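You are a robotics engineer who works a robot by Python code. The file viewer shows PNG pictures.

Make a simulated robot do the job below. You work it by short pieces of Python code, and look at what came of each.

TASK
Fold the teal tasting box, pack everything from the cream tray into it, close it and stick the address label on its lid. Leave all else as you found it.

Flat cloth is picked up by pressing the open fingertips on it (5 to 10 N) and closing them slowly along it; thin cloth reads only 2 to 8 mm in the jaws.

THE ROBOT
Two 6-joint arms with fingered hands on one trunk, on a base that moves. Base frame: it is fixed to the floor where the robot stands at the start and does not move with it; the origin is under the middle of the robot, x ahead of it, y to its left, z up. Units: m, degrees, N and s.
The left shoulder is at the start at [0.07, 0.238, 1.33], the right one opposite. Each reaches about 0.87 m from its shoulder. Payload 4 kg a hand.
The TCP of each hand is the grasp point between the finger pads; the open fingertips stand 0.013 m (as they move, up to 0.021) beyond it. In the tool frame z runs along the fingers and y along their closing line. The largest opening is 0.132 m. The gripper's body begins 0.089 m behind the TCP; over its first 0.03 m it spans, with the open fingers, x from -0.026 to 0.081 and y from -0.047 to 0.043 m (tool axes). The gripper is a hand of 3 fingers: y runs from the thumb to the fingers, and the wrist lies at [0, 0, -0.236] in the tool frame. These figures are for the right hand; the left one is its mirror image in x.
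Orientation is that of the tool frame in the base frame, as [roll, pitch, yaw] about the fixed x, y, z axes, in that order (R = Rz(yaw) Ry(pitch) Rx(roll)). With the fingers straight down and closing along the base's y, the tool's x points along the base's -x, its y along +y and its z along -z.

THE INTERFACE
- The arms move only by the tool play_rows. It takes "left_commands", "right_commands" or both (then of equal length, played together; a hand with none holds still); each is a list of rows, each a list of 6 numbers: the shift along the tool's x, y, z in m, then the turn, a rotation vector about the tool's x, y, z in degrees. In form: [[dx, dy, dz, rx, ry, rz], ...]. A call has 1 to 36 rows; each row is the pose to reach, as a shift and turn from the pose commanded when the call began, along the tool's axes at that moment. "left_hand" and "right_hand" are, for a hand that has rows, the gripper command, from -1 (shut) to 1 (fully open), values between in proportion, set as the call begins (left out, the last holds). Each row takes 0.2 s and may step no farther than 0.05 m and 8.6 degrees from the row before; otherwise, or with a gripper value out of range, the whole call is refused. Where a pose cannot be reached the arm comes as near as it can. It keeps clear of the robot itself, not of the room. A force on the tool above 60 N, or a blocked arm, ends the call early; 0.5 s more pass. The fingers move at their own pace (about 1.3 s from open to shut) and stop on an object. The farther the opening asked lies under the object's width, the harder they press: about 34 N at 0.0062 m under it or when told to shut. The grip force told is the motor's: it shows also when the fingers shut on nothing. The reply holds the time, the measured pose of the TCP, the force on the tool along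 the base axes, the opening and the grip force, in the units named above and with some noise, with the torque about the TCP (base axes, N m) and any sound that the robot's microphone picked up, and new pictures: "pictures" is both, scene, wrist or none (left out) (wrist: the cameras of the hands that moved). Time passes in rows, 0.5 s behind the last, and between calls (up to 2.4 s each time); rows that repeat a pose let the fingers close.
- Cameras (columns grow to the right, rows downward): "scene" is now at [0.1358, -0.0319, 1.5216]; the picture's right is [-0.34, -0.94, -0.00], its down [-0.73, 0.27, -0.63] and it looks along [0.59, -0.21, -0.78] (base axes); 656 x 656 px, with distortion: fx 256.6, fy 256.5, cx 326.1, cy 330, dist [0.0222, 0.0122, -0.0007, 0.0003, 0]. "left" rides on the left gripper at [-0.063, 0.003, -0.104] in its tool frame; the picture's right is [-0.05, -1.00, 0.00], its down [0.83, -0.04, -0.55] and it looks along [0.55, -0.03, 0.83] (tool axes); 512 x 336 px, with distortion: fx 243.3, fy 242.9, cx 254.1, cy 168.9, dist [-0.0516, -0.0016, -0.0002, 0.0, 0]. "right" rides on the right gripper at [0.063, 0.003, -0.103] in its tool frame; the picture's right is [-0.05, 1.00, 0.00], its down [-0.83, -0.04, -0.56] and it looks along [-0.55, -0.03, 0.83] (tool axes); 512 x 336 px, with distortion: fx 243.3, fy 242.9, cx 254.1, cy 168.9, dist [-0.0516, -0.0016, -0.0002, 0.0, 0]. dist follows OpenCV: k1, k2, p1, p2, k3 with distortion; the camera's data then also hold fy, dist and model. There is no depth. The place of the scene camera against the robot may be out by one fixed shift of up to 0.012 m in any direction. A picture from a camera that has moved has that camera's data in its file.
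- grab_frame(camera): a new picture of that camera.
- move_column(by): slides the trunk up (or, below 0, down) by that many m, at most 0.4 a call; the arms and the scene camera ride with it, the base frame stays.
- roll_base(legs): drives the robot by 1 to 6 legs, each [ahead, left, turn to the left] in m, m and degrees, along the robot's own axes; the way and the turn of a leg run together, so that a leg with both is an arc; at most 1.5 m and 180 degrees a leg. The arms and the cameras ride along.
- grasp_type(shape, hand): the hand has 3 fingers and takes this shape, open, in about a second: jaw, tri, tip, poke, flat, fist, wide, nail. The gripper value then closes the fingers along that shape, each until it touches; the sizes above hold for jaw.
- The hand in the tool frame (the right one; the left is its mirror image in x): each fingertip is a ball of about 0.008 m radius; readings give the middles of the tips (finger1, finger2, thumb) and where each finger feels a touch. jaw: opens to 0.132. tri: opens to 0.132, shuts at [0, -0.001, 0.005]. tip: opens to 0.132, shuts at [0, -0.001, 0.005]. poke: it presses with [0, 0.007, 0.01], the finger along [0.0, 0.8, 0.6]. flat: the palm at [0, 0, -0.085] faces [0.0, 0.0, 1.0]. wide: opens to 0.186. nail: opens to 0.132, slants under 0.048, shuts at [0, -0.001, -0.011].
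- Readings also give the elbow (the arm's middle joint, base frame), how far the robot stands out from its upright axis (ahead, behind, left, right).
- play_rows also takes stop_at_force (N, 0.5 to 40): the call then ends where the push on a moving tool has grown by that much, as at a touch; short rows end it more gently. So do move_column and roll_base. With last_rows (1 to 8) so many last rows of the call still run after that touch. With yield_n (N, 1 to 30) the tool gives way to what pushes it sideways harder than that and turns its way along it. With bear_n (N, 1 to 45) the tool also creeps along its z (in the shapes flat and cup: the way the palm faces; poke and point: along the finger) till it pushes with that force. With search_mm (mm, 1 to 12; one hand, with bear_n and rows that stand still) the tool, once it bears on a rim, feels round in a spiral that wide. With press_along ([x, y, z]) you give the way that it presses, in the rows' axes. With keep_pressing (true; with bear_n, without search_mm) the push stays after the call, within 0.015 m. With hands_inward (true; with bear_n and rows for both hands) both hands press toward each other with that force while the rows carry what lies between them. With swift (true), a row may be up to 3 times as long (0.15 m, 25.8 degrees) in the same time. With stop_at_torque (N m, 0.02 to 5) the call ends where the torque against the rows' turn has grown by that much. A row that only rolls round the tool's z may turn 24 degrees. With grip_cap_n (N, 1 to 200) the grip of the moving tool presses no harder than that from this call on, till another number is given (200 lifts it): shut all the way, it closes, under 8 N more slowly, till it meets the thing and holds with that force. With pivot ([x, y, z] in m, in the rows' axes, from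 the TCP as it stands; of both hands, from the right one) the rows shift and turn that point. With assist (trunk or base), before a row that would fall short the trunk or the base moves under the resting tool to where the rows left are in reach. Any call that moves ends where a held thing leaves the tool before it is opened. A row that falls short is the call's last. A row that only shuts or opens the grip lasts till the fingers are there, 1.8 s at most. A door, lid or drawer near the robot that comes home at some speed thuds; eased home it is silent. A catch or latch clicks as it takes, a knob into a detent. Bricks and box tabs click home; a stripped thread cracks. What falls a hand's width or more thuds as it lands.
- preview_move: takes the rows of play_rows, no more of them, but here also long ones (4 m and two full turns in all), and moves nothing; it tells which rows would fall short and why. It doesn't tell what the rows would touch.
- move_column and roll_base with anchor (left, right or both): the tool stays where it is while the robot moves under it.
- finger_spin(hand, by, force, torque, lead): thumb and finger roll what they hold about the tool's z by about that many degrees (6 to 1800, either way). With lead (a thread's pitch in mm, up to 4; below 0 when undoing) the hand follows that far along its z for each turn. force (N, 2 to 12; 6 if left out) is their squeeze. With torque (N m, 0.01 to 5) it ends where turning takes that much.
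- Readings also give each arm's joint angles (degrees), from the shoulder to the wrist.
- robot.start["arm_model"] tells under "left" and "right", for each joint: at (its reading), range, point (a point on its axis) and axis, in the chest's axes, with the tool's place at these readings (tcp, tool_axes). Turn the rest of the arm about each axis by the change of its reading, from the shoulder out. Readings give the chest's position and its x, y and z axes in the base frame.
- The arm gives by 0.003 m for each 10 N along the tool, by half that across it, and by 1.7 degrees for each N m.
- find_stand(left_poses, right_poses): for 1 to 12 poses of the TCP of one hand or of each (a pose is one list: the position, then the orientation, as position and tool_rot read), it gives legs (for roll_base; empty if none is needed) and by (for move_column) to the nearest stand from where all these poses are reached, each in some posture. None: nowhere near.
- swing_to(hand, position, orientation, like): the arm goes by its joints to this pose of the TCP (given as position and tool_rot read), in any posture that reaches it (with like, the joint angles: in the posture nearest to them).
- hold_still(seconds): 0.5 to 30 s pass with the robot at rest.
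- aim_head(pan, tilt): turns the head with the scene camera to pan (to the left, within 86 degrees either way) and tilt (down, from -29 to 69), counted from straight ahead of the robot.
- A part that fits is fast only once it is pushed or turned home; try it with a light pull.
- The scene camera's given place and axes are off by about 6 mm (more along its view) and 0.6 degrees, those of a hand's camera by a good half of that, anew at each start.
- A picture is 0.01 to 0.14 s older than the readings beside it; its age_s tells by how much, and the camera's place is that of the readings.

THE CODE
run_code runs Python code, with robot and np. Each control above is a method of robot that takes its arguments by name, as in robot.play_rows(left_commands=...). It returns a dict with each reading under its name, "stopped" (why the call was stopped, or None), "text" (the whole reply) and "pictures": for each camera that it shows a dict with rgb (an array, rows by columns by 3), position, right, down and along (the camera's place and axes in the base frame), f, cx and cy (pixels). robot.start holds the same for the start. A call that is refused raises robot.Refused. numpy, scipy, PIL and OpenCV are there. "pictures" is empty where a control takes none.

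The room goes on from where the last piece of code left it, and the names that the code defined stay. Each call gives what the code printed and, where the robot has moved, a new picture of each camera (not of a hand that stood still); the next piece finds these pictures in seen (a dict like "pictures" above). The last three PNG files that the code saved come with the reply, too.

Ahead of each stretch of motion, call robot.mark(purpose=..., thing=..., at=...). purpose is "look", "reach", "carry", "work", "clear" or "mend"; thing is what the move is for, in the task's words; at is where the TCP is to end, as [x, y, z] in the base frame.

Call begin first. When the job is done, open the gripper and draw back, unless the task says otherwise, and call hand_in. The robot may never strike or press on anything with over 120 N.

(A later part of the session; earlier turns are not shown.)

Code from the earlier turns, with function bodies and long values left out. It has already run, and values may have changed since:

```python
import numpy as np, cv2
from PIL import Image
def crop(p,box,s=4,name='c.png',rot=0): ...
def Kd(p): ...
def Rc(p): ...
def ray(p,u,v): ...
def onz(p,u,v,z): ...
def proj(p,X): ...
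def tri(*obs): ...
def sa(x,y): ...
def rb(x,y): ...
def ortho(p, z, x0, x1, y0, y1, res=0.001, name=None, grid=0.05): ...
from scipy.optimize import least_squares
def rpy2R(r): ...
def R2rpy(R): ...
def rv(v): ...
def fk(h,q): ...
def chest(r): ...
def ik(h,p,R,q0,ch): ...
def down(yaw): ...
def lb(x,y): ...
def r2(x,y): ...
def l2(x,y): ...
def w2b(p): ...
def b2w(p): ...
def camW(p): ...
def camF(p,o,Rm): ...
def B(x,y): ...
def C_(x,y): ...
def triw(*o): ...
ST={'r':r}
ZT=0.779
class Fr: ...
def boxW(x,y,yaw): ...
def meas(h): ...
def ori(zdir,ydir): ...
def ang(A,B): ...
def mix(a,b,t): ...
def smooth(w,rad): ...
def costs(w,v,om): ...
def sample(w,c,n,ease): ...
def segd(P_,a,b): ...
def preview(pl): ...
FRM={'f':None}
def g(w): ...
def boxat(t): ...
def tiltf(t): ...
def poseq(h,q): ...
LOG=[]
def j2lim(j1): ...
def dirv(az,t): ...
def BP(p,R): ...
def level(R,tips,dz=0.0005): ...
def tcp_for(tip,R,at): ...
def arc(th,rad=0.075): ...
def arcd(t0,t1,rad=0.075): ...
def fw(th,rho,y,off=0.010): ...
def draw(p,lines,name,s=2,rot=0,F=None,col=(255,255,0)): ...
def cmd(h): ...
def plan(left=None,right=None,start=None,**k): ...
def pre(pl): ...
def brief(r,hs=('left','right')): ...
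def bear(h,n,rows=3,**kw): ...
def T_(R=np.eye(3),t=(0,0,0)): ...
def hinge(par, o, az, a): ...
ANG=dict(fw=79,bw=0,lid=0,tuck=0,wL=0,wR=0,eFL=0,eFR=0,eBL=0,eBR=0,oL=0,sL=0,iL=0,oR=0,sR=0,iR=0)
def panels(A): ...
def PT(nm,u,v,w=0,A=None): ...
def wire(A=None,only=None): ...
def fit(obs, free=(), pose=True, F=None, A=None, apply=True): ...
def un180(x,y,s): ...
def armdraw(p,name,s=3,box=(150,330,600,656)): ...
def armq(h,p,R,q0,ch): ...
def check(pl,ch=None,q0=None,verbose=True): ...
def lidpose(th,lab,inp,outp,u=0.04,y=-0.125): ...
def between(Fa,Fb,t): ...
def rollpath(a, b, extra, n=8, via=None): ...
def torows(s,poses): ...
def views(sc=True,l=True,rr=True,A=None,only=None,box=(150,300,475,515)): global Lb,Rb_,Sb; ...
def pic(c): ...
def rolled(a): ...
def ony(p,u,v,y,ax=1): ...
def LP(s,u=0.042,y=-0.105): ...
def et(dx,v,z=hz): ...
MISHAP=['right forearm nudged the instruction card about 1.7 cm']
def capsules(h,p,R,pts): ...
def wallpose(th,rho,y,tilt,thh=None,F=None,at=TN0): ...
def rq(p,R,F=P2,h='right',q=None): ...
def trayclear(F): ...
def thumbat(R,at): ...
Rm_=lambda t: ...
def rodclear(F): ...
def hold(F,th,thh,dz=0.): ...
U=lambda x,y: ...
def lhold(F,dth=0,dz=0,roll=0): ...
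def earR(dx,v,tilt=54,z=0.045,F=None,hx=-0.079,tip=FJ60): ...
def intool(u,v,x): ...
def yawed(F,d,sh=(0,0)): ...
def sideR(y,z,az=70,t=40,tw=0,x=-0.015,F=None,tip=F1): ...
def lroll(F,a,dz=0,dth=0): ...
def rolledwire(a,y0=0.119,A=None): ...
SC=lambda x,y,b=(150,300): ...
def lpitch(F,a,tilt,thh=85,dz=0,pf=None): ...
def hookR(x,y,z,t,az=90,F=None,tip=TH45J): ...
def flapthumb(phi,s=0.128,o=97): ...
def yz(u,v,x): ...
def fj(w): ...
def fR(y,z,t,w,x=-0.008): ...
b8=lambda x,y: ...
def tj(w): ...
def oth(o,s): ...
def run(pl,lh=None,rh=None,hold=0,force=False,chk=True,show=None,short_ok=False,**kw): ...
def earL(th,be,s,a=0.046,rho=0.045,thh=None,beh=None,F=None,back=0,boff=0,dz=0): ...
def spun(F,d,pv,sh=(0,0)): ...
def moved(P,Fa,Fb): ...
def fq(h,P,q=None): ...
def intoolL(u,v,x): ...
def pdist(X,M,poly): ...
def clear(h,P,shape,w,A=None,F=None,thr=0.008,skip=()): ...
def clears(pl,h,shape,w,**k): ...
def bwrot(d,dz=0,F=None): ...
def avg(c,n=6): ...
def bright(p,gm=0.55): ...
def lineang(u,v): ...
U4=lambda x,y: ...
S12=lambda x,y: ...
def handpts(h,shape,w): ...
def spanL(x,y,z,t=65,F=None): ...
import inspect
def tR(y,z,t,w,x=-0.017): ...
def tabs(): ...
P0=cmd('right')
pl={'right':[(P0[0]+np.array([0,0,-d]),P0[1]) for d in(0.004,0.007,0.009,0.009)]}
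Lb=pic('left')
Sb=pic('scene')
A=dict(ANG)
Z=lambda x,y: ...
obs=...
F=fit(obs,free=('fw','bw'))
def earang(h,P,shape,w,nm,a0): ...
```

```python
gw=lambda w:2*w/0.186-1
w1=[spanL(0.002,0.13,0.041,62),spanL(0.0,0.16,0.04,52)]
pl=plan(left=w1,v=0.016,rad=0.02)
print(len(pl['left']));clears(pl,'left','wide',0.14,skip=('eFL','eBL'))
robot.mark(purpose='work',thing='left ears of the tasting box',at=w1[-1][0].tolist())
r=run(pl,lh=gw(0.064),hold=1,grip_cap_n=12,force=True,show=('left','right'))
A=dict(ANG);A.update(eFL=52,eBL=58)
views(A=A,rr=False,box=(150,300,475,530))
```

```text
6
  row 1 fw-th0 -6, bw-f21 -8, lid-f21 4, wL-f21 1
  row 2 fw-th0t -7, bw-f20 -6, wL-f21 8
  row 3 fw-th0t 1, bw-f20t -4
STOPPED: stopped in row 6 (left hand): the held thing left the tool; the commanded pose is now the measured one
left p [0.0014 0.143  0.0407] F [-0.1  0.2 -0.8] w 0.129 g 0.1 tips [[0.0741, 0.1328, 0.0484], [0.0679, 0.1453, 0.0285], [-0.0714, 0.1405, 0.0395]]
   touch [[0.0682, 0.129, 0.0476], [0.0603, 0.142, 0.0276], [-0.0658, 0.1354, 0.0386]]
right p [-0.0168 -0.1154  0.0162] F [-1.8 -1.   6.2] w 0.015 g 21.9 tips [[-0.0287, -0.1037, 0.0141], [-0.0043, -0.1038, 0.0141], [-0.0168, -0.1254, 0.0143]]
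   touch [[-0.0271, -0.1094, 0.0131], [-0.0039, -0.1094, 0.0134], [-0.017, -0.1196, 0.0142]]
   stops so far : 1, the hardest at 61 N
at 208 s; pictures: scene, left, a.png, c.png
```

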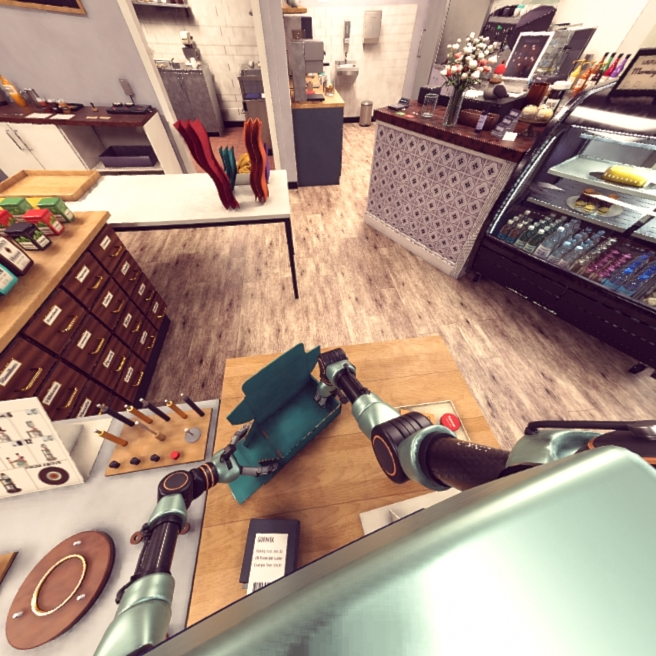

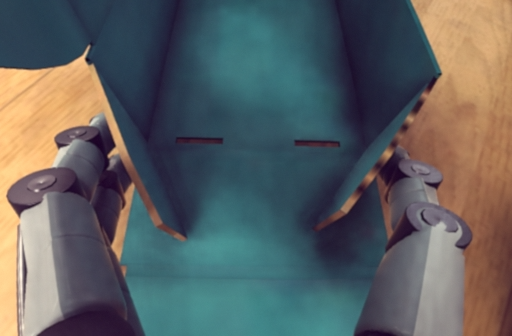

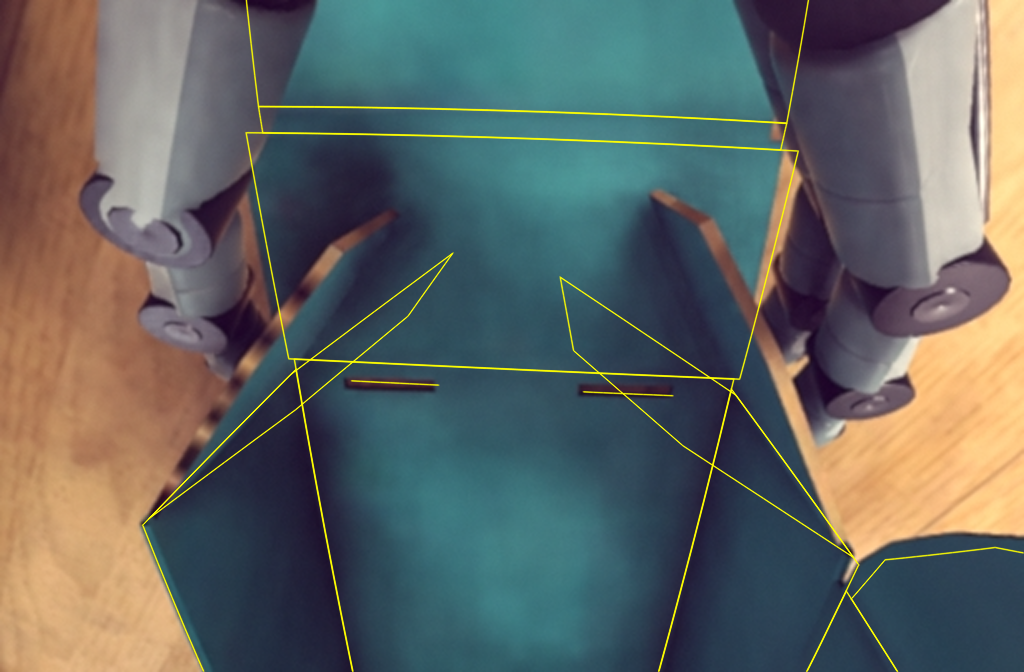

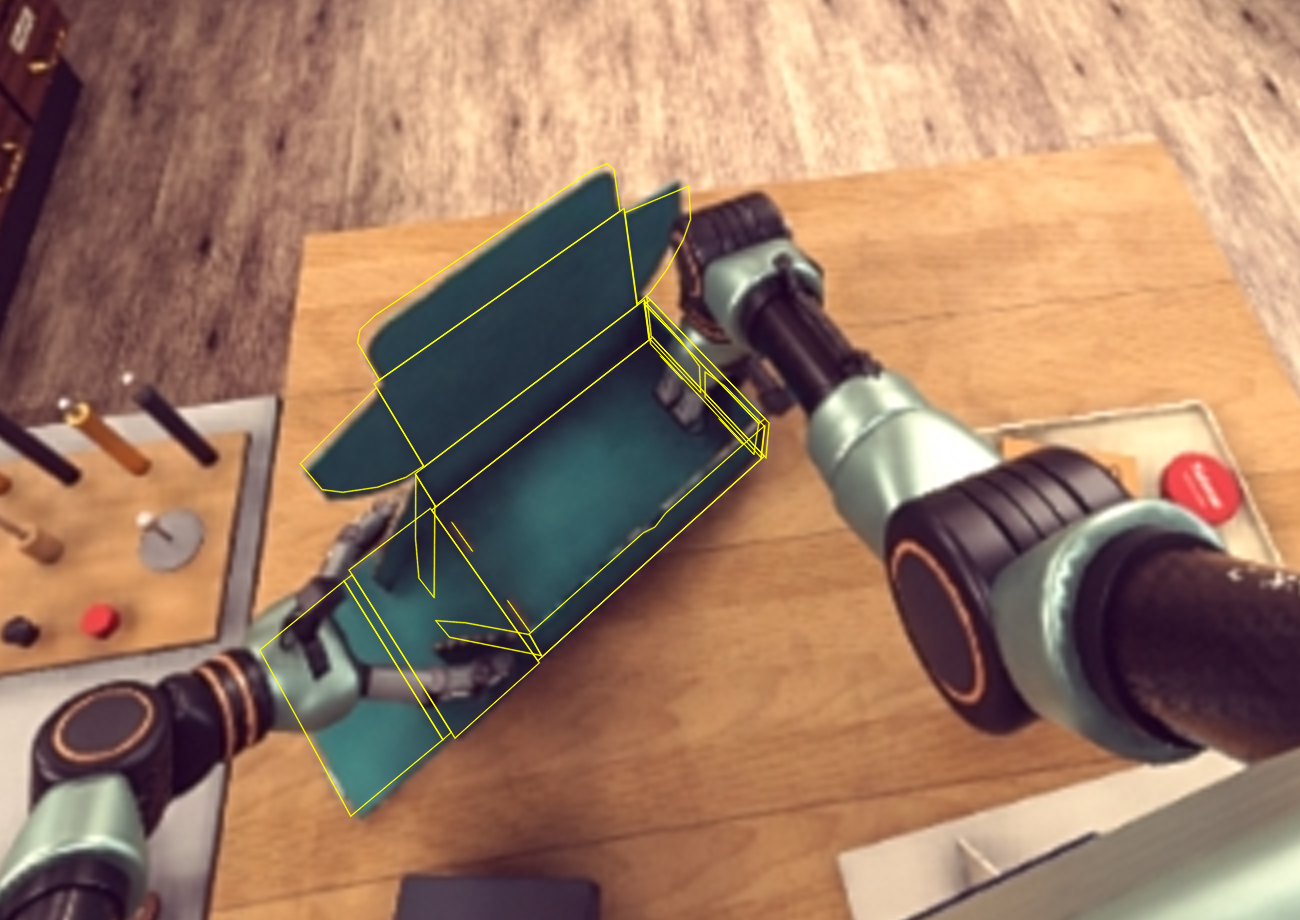

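```python
pl=plan(left=[spanL(0.001,0.16,0.04,52)],v=0.012,n=3)
r=run(pl,lh=gw(0.062),hold=3,grip_cap_n=12,force=True,show=('left','right'))
views(A=A,rr=False,sc=False)
```

```text
left p [0.0015 0.16   0.0403] Fmean [0.89 0.27 0.11] w 0.1019 g 5.1 tips [[0.0595, 0.148, 0.0465], [0.0509, 0.1629, 0.027], [-0.0615, 0.1543, 0.0364]]
   touch [[0.0536, 0.1451, 0.046], None, [-0.0556, 0.1503, 0.0362]]
right p [-0.0168 -0.1153  0.0166] Fmean [-1.1  -0.67  5.42] w 0.0133 g 21.5 tips [[-0.0288, -0.1035, 0.0144], [-0.0039, -0.1039, 0.0137], [-0.0168, -0.1239, 0.0153]]
   touch [[-0.0277, -0.1091, 0.0136], [-0.0047, -0.1091, 0.0139], [-0.0171, -0.118, 0.0143]]
   stops so far : 1, the hardest at 61 N
at 211 s; pictures: scene, left, a.png
```

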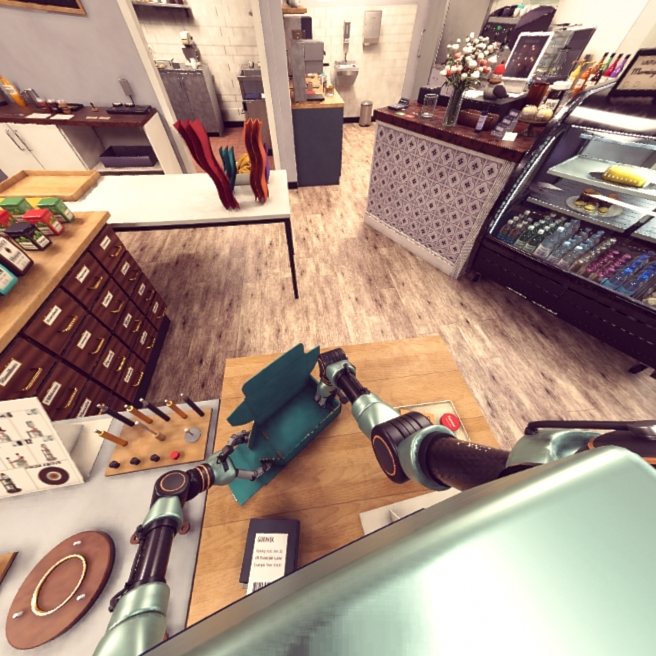

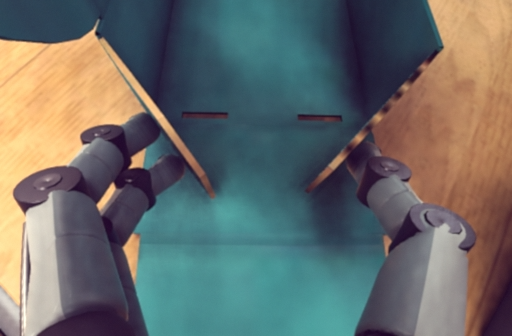

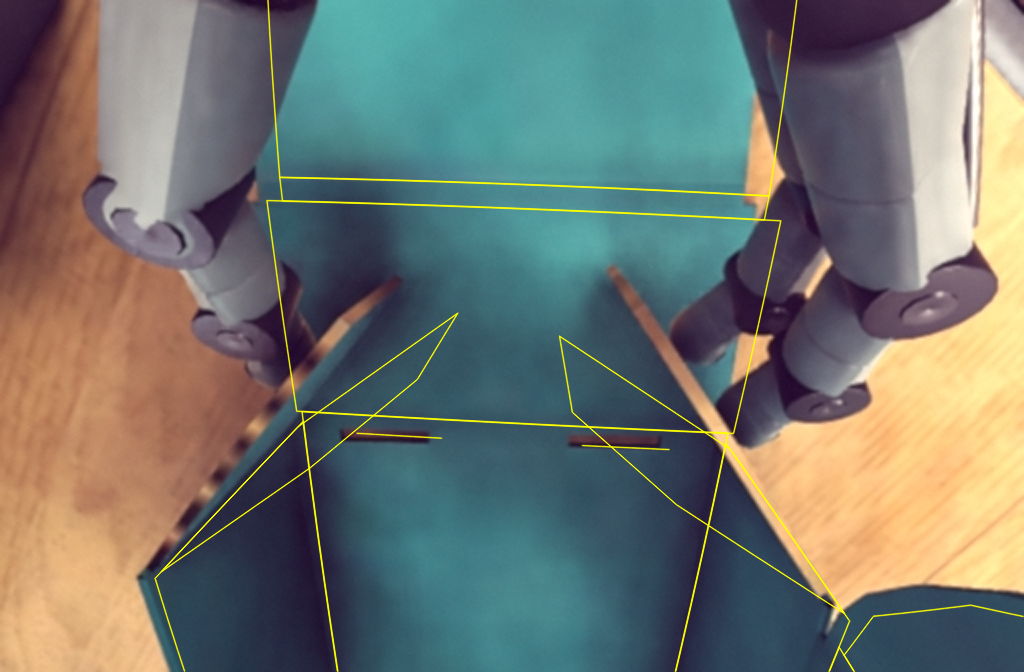

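```python
r=run({'left':[cmd('left')]*6},lh=gw(0.058),grip_cap_n=20,force=True,show=('left',))
```

```text
left p [0.0016 0.1603 0.0404] Fmean [ 0.59  1.55 -0.05] w 0.0601 g 5.6 tips [[0.0397, 0.1489, 0.0474], [0.031, 0.1642, 0.0282], [-0.0413, 0.1561, 0.0379]]
   touch [[0.0407, 0.1393, 0.0446], None, [-0.0362, 0.1506, 0.038]]
   stops so far : 1, the hardest at 61 N
at 213 s; pictures: scene, left
```

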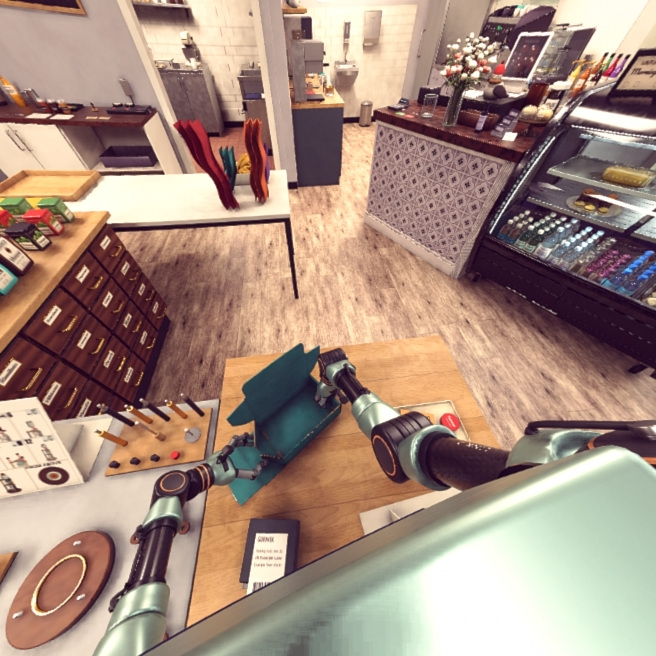

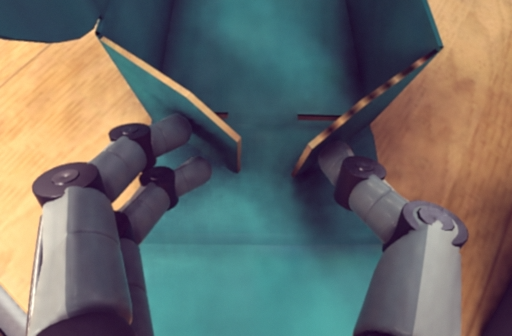

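```python
Pe=spanL(-0.001,0.052,0.04,52)
pl=plan(left=[Pe],v=0.016)
robot.mark(purpose='work',thing='left ears of the tasting box',at=Pe[0].tolist())
r=run(pl,lh=gw(0.068),force=True,show=('left','right'))
A=dict(ANG);A.update(eFL=164,eBL=166)
views(A=A,box=(150,300,475,530))
```

```text
left p [-0.0028  0.0531  0.0411] F [ 1.4 -0.1  0.6] w 0.0681 g 0.0 tips [[0.0392, 0.042, 0.048], [0.0394, 0.056, 0.028], [-0.0471, 0.0506, 0.0389]]
   touch [[0.0604, 0.0667, 0.0665], None, [-0.0728, 0.0883, 0.0714]]
right p [-0.0166 -0.1157  0.0166] F [-0.7 -1.2  6.4] w 0.0129 g 22.2 tips [[-0.0286, -0.104, 0.0144], [-0.0038, -0.1043, 0.0136], [-0.0165, -0.1244, 0.0153]]
   touch [[-0.0273, -0.1104, 0.0137], [-0.0046, -0.1097, 0.0139], [-0.0161, -0.1197, 0.0147]]
   stops so far : 1, the hardest at 61 N
at 216 s; pictures: scene, left, a.png, b.png, c.png
```

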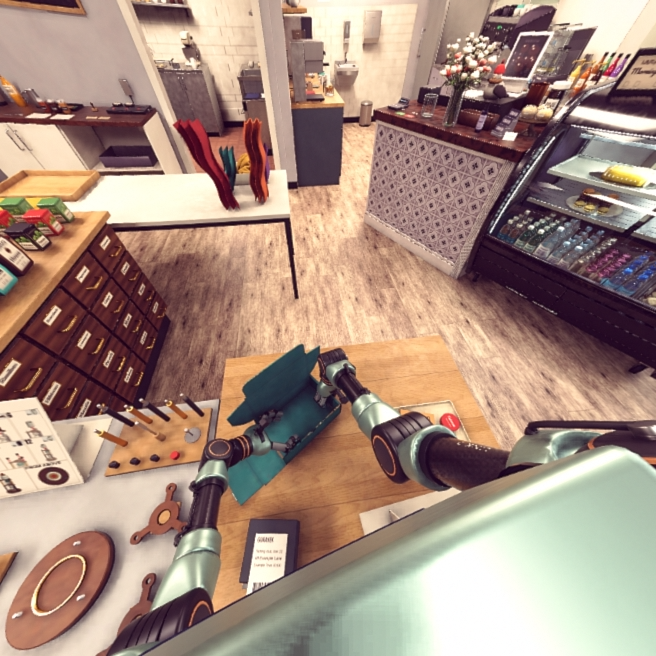

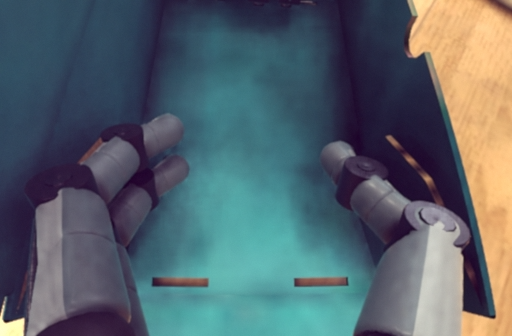

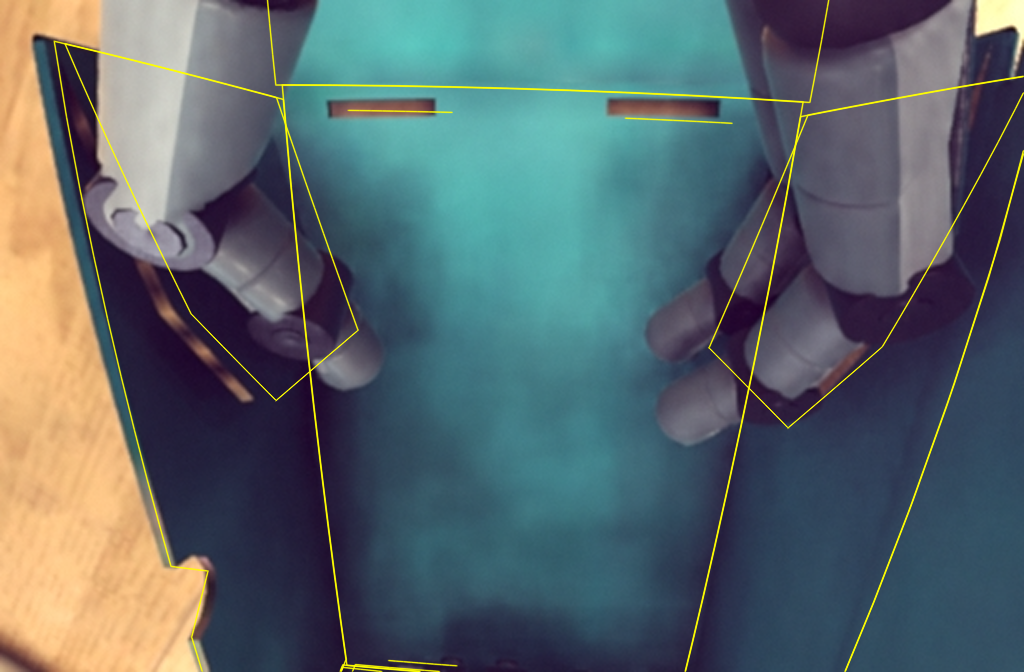

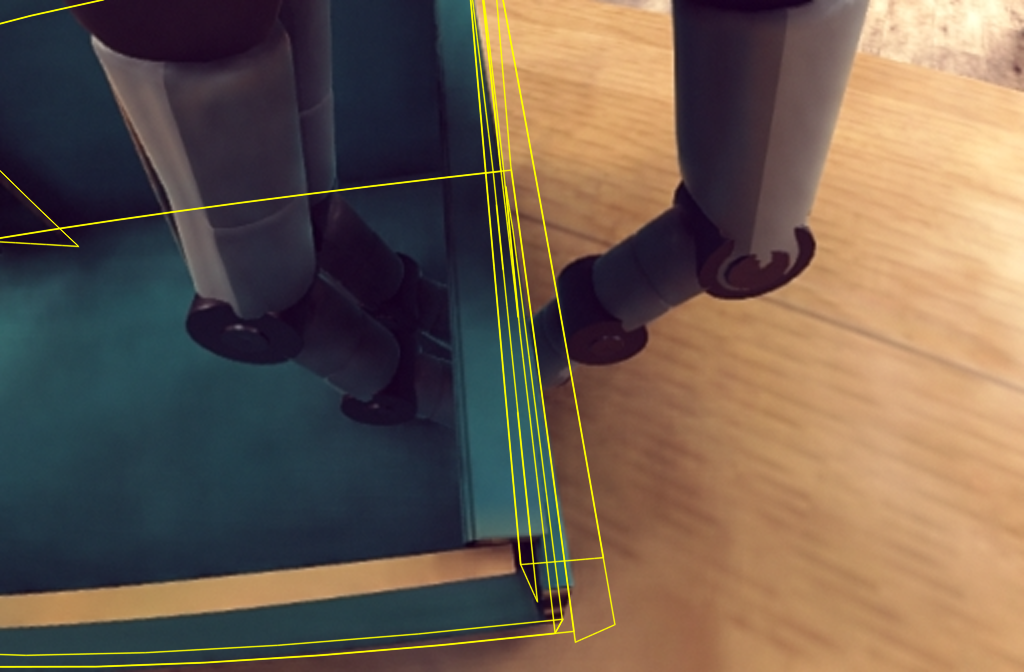

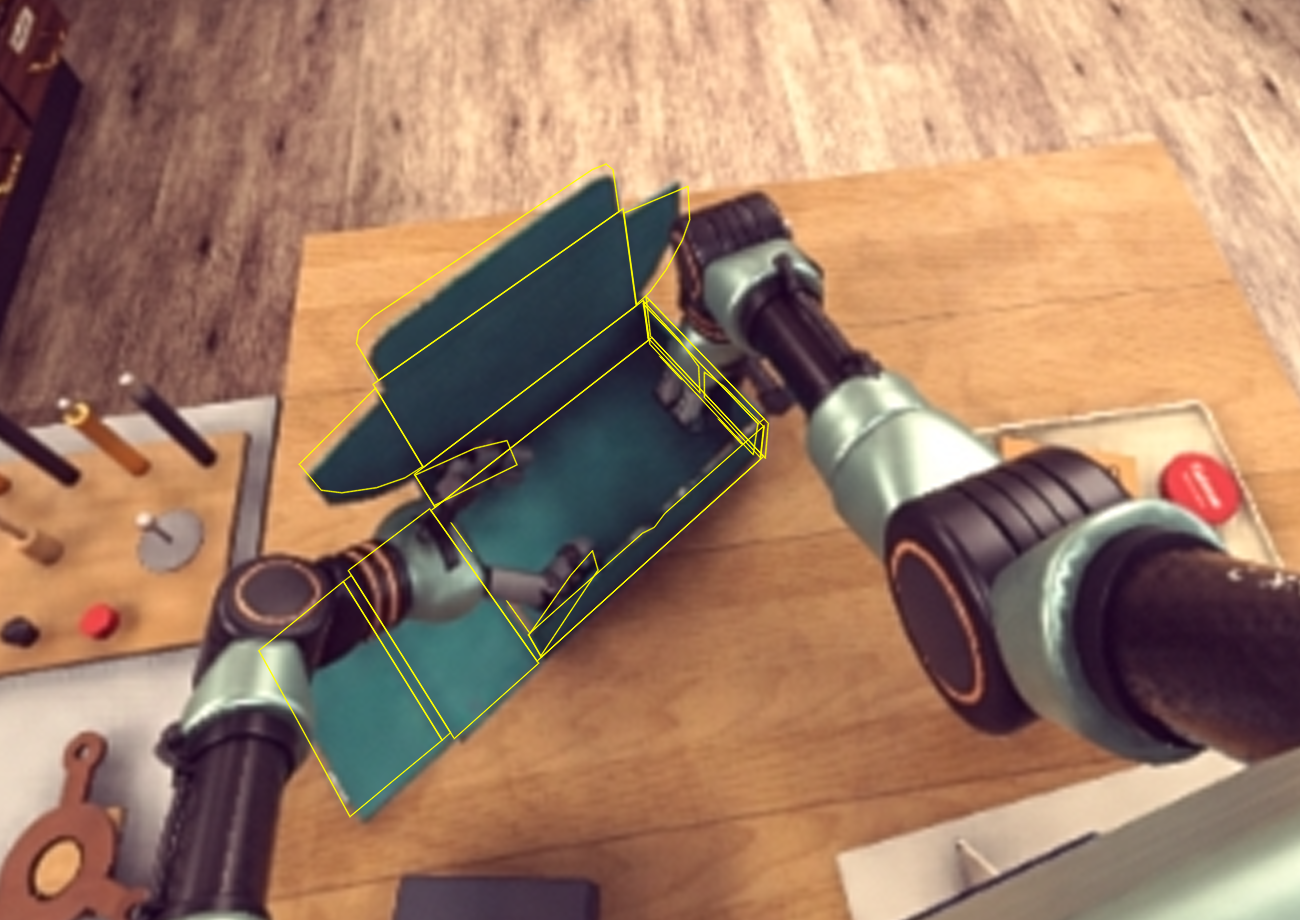

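```python
P0=cmd('right')
P1=(P0[0]+np.array([0,0,0.022])+F.R@np.array([0,0.002,0]),P0[1])
robot.mark(purpose='reach',thing='top of the right double wall',at=P1[0].tolist())
pl={'right':[mix(P0,P1,u) for u in(0.1,0.4,0.8,1)]}
r=run(pl,rh=g(0.034),force=True,show=('left','right'))
Rb_=avg('right',4);Image.fromarray(Rb_['rgb']).rotate(180).resize((1024,672),Image.BICUBIC).save('b.png')
La=avg('left',8);im=Image.fromarray(La['rgb']).crop((170,0,340,45)).resize((170*7,45*7),Image.BICUBIC)
a=np.array(im).astype(float)/255; a=np.clip(a*2.2,0,1)**0.8;Image.fromarray((a*255).astype(np.uint8)).save('a.png')
```

```text
left p [-0.0025  0.0533  0.0406] F [-0.1 -0.4  0.2] w 0.0672 g 0.1 tips [[0.0386, 0.0426, 0.047], [0.0397, 0.0564, 0.0275], [-0.0453, 0.0506, 0.0386]]
   touch [[0.0614, 0.0726, 0.0704], None, [-0.0719, 0.0871, 0.07]]
right p [-0.0174 -0.1121  0.0364] F [ 0.5 -0.1  0. ] w 0.034 g 0.0 tips [[-0.0291, -0.0878, 0.0324], [-0.005, -0.088, 0.0328], [-0.0179, -0.1379, 0.0302]]
   stops so far : 1, the hardest at 61 N
at 217 s; pictures: scene, right, b.png, a.png
```

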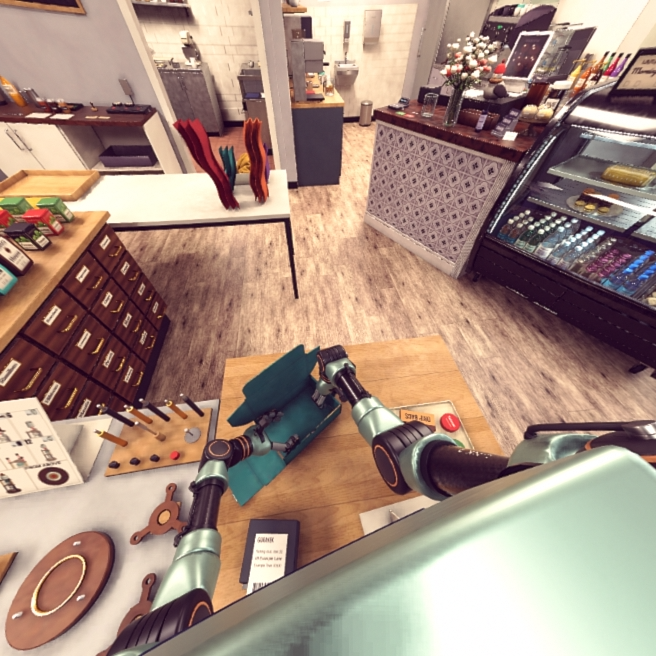

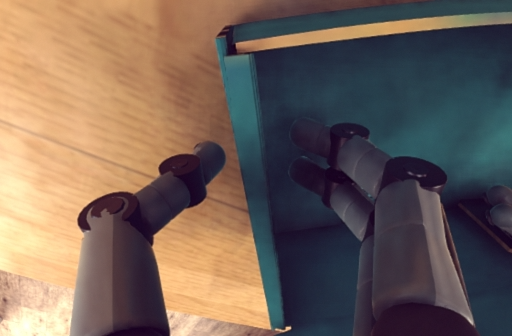

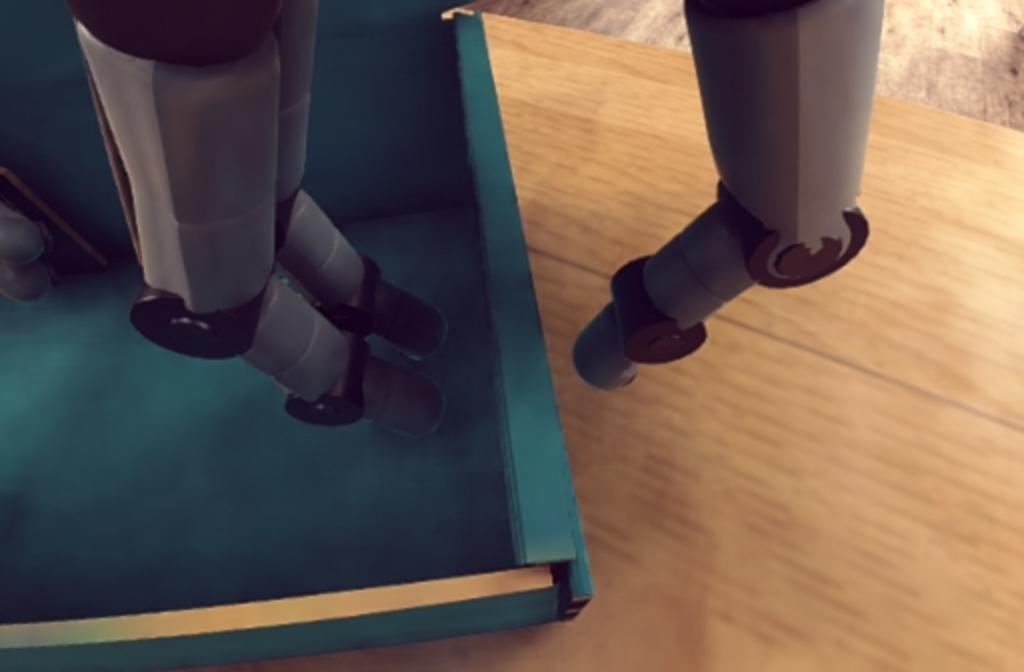

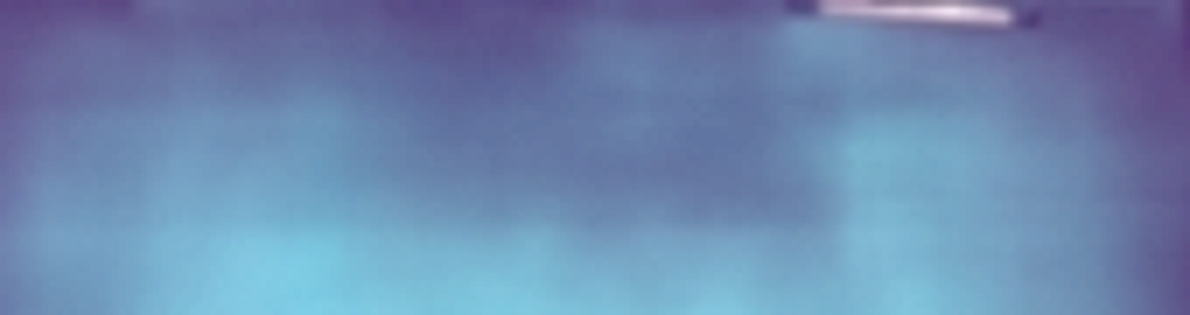

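```python
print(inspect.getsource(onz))
F=FRM['f']
for z in(0.077,0.08):
    print(z,[F.inv(onz(Rb_,U(*q),ZT+z)).round(4).tolist() for q in((513,564),(577,560),(457,14),(480,14),(553,577),(0,640))])
print(F.o,ZT)
```

```text
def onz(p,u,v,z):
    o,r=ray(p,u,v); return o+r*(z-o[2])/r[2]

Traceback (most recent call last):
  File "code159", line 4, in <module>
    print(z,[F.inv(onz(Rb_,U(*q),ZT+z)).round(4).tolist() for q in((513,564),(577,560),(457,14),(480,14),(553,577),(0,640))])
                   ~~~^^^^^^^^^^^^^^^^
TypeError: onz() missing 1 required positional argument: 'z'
at 217 s; pictures: none, as the robot has not moved
```

```python
for z in(0.077,0.08):
    print(z,[F.inv(onz(Rb_,*U(*q),ZT+z)).round(4).tolist() for q in((513,564),(577,560),(457,14),(480,14),(553,577),(0,640))])
print(F.o,ZT)
```

```text
0.077 [[-0.0716, -0.1081, 0.077], [-0.072, -0.1157, 0.077], [0.0769, -0.1047, 0.077], [0.0751, -0.1115, 0.077], [-0.0735, -0.1126, 0.077], [-0.0762, -0.0429, 0.077]]
0.08 [[-0.0721, -0.1082, 0.08], [-0.0724, -0.1155, 0.08], [0.0693, -0.105, 0.08], [0.0676, -0.1115, 0.08], [-0.0739, -0.1126, 0.08], [-0.0764, -0.0462, 0.08]]
[ 0.9728 -0.3547  0.779 ] 0.779
at 217 s; pictures: none, as the robot has not moved
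```

```python
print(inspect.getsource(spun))
F0=FRM['f'];c=F0.p([-0.017,-0.114,0]);F=Fr(c+rv([0,0,1.4])@(F0.o-c),F0.yaw+1.4);FRM['f']=F
w=0.026
wp=[fR(-0.091,0.085,2,w,x=-0.008),fR(-0.098,0.094,1,w,x=-0.002),fR(-0.1115,0.094,0,w,x=0),fR(-0.1115,0.090,0,w,x=0)]
pl=plan(right=wp,v=0.02,rad=0.006)
for P in pl['right']: print(F.inv(P[0]+P[1]@fj(w)))
clears(pl,'right','jaw',w,thr=0.004)
robot.mark(purpose='reach',thing='top of the right double wall',at=wp[-1][0].tolist())
r=run(pl,rh=g(w))
P0=cmd('right')
pl={'right':[(P0[0]+np.array([0,0,-d]),P0[1]) for d in(0.004,0.008,0.012,0.016,0.019,0.021)]}
robot.mark(purpose='work',thing='tabs of the right inner wall',at=pl['right'][-1][0].tolist())
r=run(pl,stop_at_force=28,show=('left','right'),force=True)
La=avg('left',8);im=Image.fromarray(La['rgb']).crop((170,0,340,45)).resize((170*7,45*7),Image.BICUBIC)
a=np.array(im).astype(float)/255; a=np.clip(a*2.2,0,1)**0.8;Image.fromarray((a*255).astype(np.uint8)).save('a.png')
```

```text
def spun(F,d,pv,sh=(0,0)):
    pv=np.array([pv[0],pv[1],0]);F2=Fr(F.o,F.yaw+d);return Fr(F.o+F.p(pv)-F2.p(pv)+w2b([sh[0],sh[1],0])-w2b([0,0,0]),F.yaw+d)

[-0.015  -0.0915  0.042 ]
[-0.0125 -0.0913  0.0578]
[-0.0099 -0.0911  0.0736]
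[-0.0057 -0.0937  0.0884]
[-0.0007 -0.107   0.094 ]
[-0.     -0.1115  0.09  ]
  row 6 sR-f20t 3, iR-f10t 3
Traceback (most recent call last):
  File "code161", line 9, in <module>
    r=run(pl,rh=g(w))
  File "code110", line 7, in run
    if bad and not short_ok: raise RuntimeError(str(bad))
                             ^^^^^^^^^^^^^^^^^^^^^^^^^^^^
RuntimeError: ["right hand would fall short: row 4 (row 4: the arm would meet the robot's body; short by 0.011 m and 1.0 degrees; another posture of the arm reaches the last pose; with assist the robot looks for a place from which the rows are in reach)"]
at 217 s; pictures: scene
```

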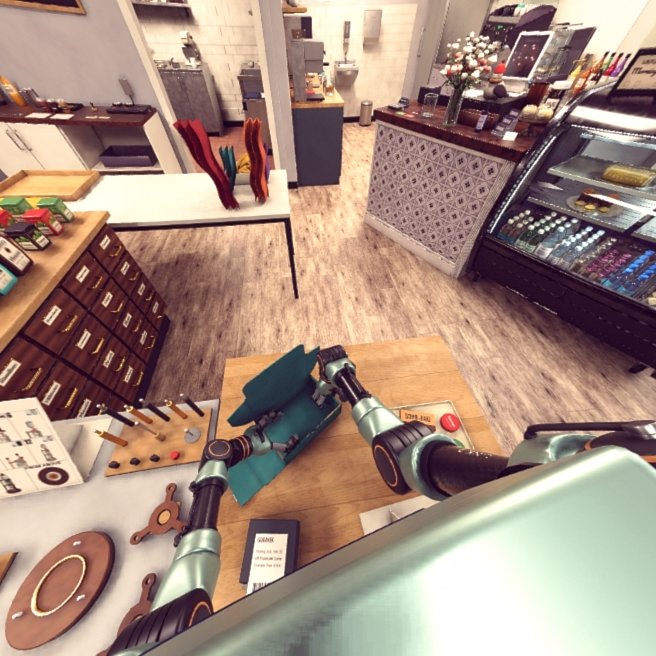

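```python
wp=[fR(-0.091,0.085,8,w,x=-0.012),fR(-0.098,0.094,8,w,x=-0.006),fR(-0.1115,0.094,7,w,x=-0.003),fR(-0.1115,0.090,7,w,x=-0.003)]
pl=plan(right=wp,v=0.02,rad=0.006)
clears(pl,'right','jaw',w,thr=0.004);check(pl)
robot.mark(purpose='reach',thing='top of the right double wall',at=wp[-1][0].tolist())
r=run(pl,rh=g(w))
P0=cmd('right')
pl={'right':[(P0[0]+np.array([0,0,-d]),P0[1]) for d in(0.004,0.008,0.012,0.016,0.019,0.021)]}
robot.mark(purpose='work',thing='tabs of the right inner wall',at=pl['right'][-1][0].tolist())
r=run(pl,stop_at_force=28,show=('left','right'),force=True)
La=avg('left',8);im=Image.fromarray(La['rgb']).crop((170,0,340,45)).resize((170*7,45*7),Image.BICUBIC)
a=np.array(im).astype(float)/255; a=np.clip(a*2.2,0,1)**0.8;Image.fromarray((a*255).astype(np.uint8)).save('a.png')
```

```text
row 5 sR-f10t 3, iR-f20t 3
right 5 rows ikerr 0.000 card 0.082 rods 0.387 q [  21.   -5.    0.   62.    2.  -86. -111.] j2margin 2 j4min 57 |j5|max 3 |j6| 77-87 |j7|max 111
right p [-0.0018 -0.1349  0.0926] F [ 0.4  0.  -0.4] w 0.0196 g 1.5 tips [[-0.0141, -0.1161, 0.0903], [0.0103, -0.1179, 0.0894], [-0.0016, -0.153, 0.0862]]
   touch [[-0.0138, -0.124, 0.0868], [0.0095, -0.1251, 0.0875], [-0.0018, -0.1448, 0.0867]]
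   stops so far : 1, the hardest at 61 N
left p [0.0014 0.0529 0.0406] F [ 0.3  0.3 -0.4] w 0.0674 g 0.0 tips [[0.043, 0.04, 0.0473], [0.0437, 0.0549, 0.0275], [-0.0414, 0.0513, 0.0386]]
   touch [[0.0627, 0.0521, 0.0564], None, [-0.0465, 0.0398, 0.0364]]
right p [-0.0017 -0.1333  0.0721] F [-0.6 -0.8  0.1] w 0.0186 g 0.4 tips [[-0.0139, -0.1145, 0.0682], [0.0106, -0.1145, 0.0678], [-0.002, -0.1527, 0.0647]]
   touch [[-0.0138, -0.1215, 0.0646], [0.0089, -0.1208, 0.0643], [-0.0018, -0.1448, 0.0662]]
   stops so far : 1, the hardest at 61 N
at 221 s; pictures: scene, right, a.png
```

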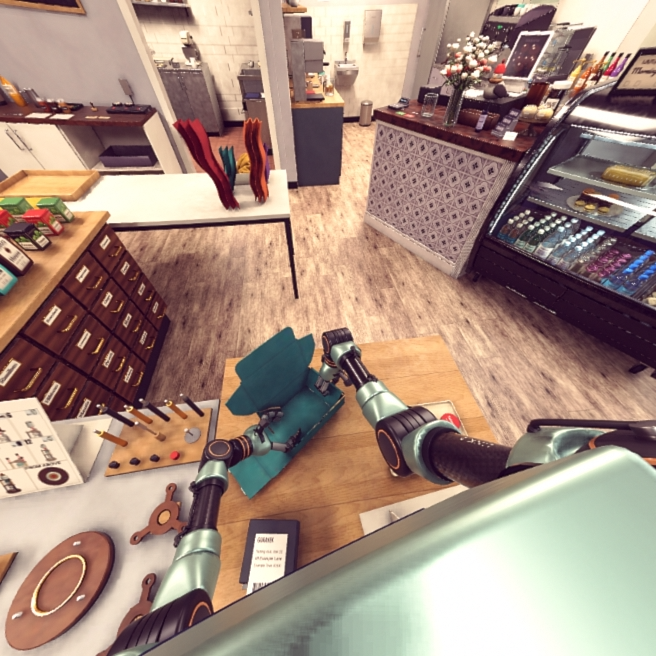

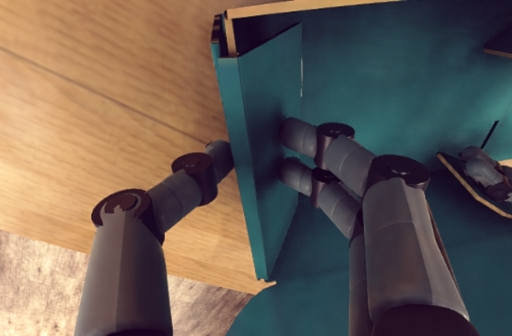

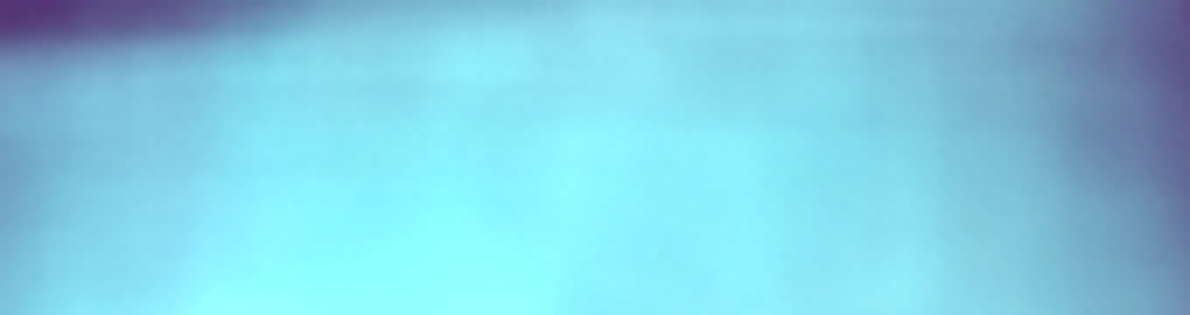

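```python
A=dict(ANG);A.update(eFL=160,eBL=160)
views(A=A,box=(150,300,475,530))
print(LOG[-2][:900])
```

```text
time: 218.6
left_position: [0.948, -0.3072, 0.82]
left_tool_rot: [-180.0, 52.2, 114.8]
left_force: [-0.2, -0.7, 0.2]
left_ft_torque: [0.0, -0.02, 0.02]
left_width: 0.0684
left_finger_force: 0.1
left_shape: wide
left_fingertips: [[-0.0123, 0.0431, 0.0062], [0.0121, 0.0422, 0.0057], [0.0, -0.0428, 0.0033]]
left_touch: [[-0.0129, 0.0617, -0.0097], -, [-0.0016, -0.0491, 0.0127]]
left_joint angles: [1.4, -6.7, 0.0, 60.3, 54.5, -53.7, -9.9]
left_elbow: [0.6064, -0.1296, 1.1417]
right_position: [1.0277, -0.4775, 0.8716]
right_tool_rot: [173.0, 0.2, -154.2]
right_force: [0.4, 0.2, -0.4]
right_ft_torque: [-0.03, -0.02, -0.03]
right_width: 0.0196
right_finger_force: 1.5
right_shape: jaw
right_fingertips: [[0.0124, 0.0184, 0.0045], [-0.012, 0.0166, 0.0053], [-0.0002, -0.0187, 0.0042]]
right_touch: [[0.0121, 0.0101, 0.007], [-0.0112, 0.0092, 0.0063], [0.0, -0.0105, 0.0047]]
right_joint angles: [20.8
at 221 s; pictures: a.png, b.png, c.png
```

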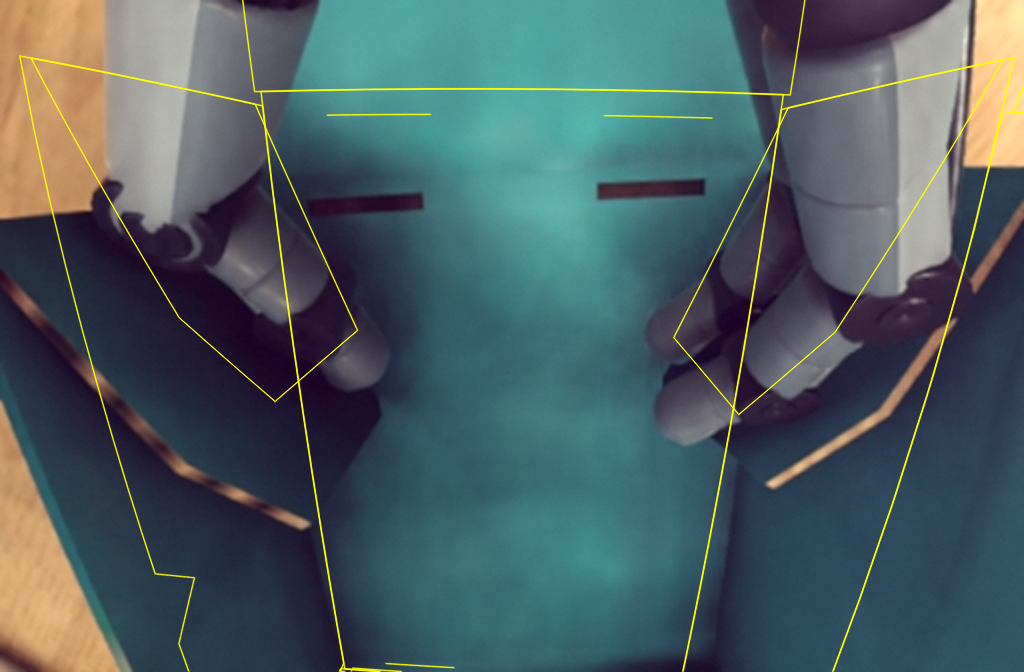

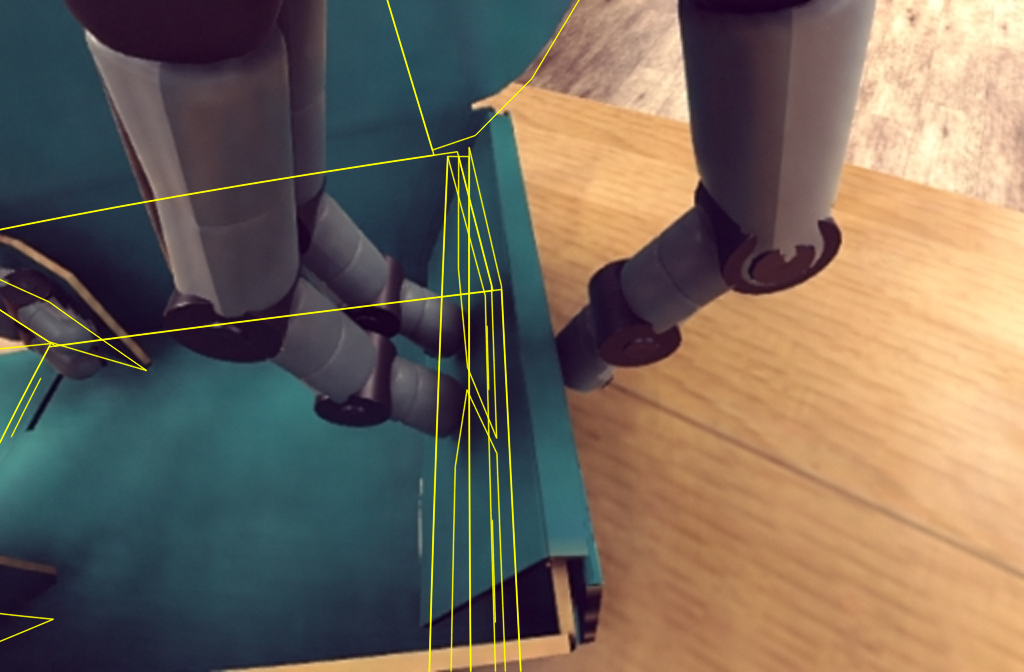

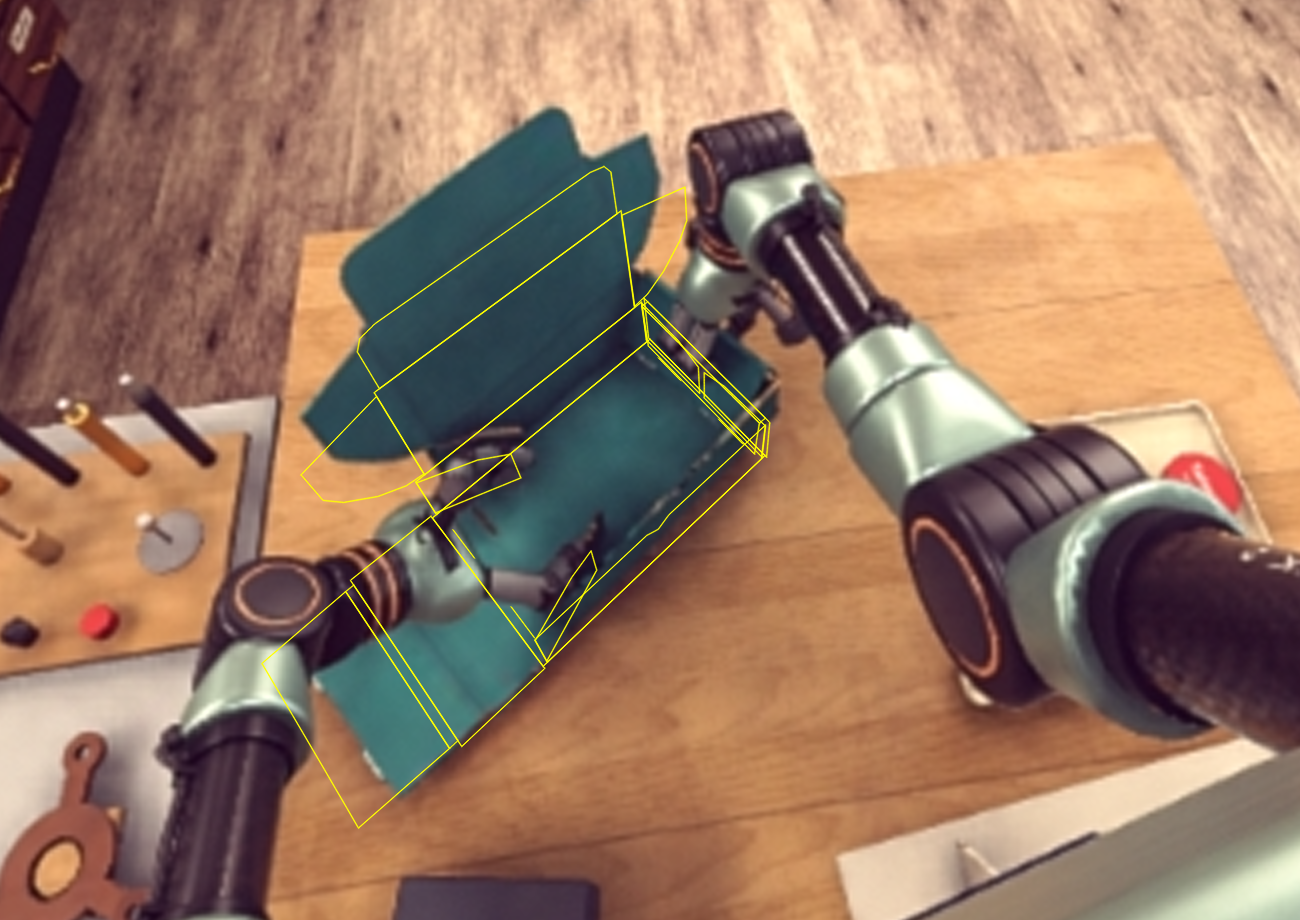

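```python
MISHAP.append('right fingers caught the double wall when rising over it: box dragged ~3 cm, inner wall came out again')
def fit6(obs,free=(),F=None,A=None):
    F=F or FRM['f'];A=dict(A or ANG)
    def un(x):
        A2=dict(A)
        for i,k in enumerate(free): A2[k]=A[k]+x[6+i]*100
        return (lambda v: F.p(x[:3]+rv(x[3:6]*100)@np.array(v))),A2
    def f(x):
        T,A2=un(x);return np.r_[np.concatenate([proj(p,T(PT(nm,*ab,A=A2)))[0]-np.array(uv) for p,uv,nm,ab in obs]),x*0.05]
    s=least_squares(f,np.zeros(6+len(free)));T,A2=un(s.x)
    print('shift',s.x[:3].round(4),'rot',(s.x[3:6]*100).round(1),{k:round(A2[k],1) for k in free},'res',np.abs(s.fun[:2*len(obs)]).reshape(-1,2).max(1).round(1))
    print('corner z',[round(F.inv(T([a,b,0]))[2],4) for a,b in((-.076,-.119),(.076,-.119),(-.076,.119),(.076,.119))])
    return T,A2
obs=[(Lb,U(310,207),'base',(-.056,.112,0.001)),(Lb,U(423,201),'base',(-.025,.112,0.001)),(Lb,U(598,191),'base',(.025,.112,0.001)),(Lb,U(704,187),'base',(.056,.112,0.001)),
(Rb_,U(30,429),'base',(.025,.112,0.001)),(Rb_,U(60,376),'base',(.056,.112,0.001)),(Rb_,U(568,645),'fw',(.074,.115)),(Rb_,U(480,103),'bw',(.074,-.115)),(Rb_,U(596,585),'oR',(.074,-.078)),
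(Rb_,U(423,624),'iR',(.071,-.07)),(Rb_,U(550,557),'iR',(0,-.073)),
(Lb,U(305,524),'eFL',(.073,.056)),(Lb,U(770,485),'eBL',(.073,-.056)),(Lb,U(178,467),'eFL',(.048,.069)),(Lb,U(885,413),'eBL',(.048,-.069)),
(Sb,SC(303,415),'wL',(.064,-.118)),(Sb,SC(645,137),'wR',(.064,.118)),(Sb,SC(314,680),'iL',(.071,-.07)),(Sb,SC(402,792),'iL',(.071,.07))]
print(PT('oR',.074,-.078),PT('iR',.071,-.07),PT('fw',.074,.115),PT('iL',.071,-.07))
T,A2=fit6(obs,free=('fw','bw','lid','oR','sR','iR','eFL','eBL','oL'),A=dict(ANG,eFL=140,eBL=140))
```

```text
[-0.078 -0.119  0.077] [-0.07   -0.1121  0.0072] [-0.0772 -0.115   0.077 ] [0.07   0.2709 0.0097]
shift [ 0.0048 -0.0207  0.0124] rot [-1.7  6.9  3. ] {'fw': np.float64(83.2), 'bw': np.float64(85.9), 'lid': np.float64(-5.1), 'oR': np.float64(89.8), 'sR': np.float64(118.0), 'iR': np.float64(29.7), 'eFL': np.float64(151.8), 'eBL': np.float64(155.1), 'oL': np.float64(-10.0)} res [3.3 3.4 2.3 2.1 0.8 2.4 2.9 7.2 1.6 4.2 0.4 0.4 1.  1.9 1.3 3.8 0.2 3.4 5. ]
corner z [np.float64(0.0246), np.float64(0.0063), np.float64(0.0184), np.float64(0.0002)]
at 221 s; pictures: none, as the robot has not moved
```

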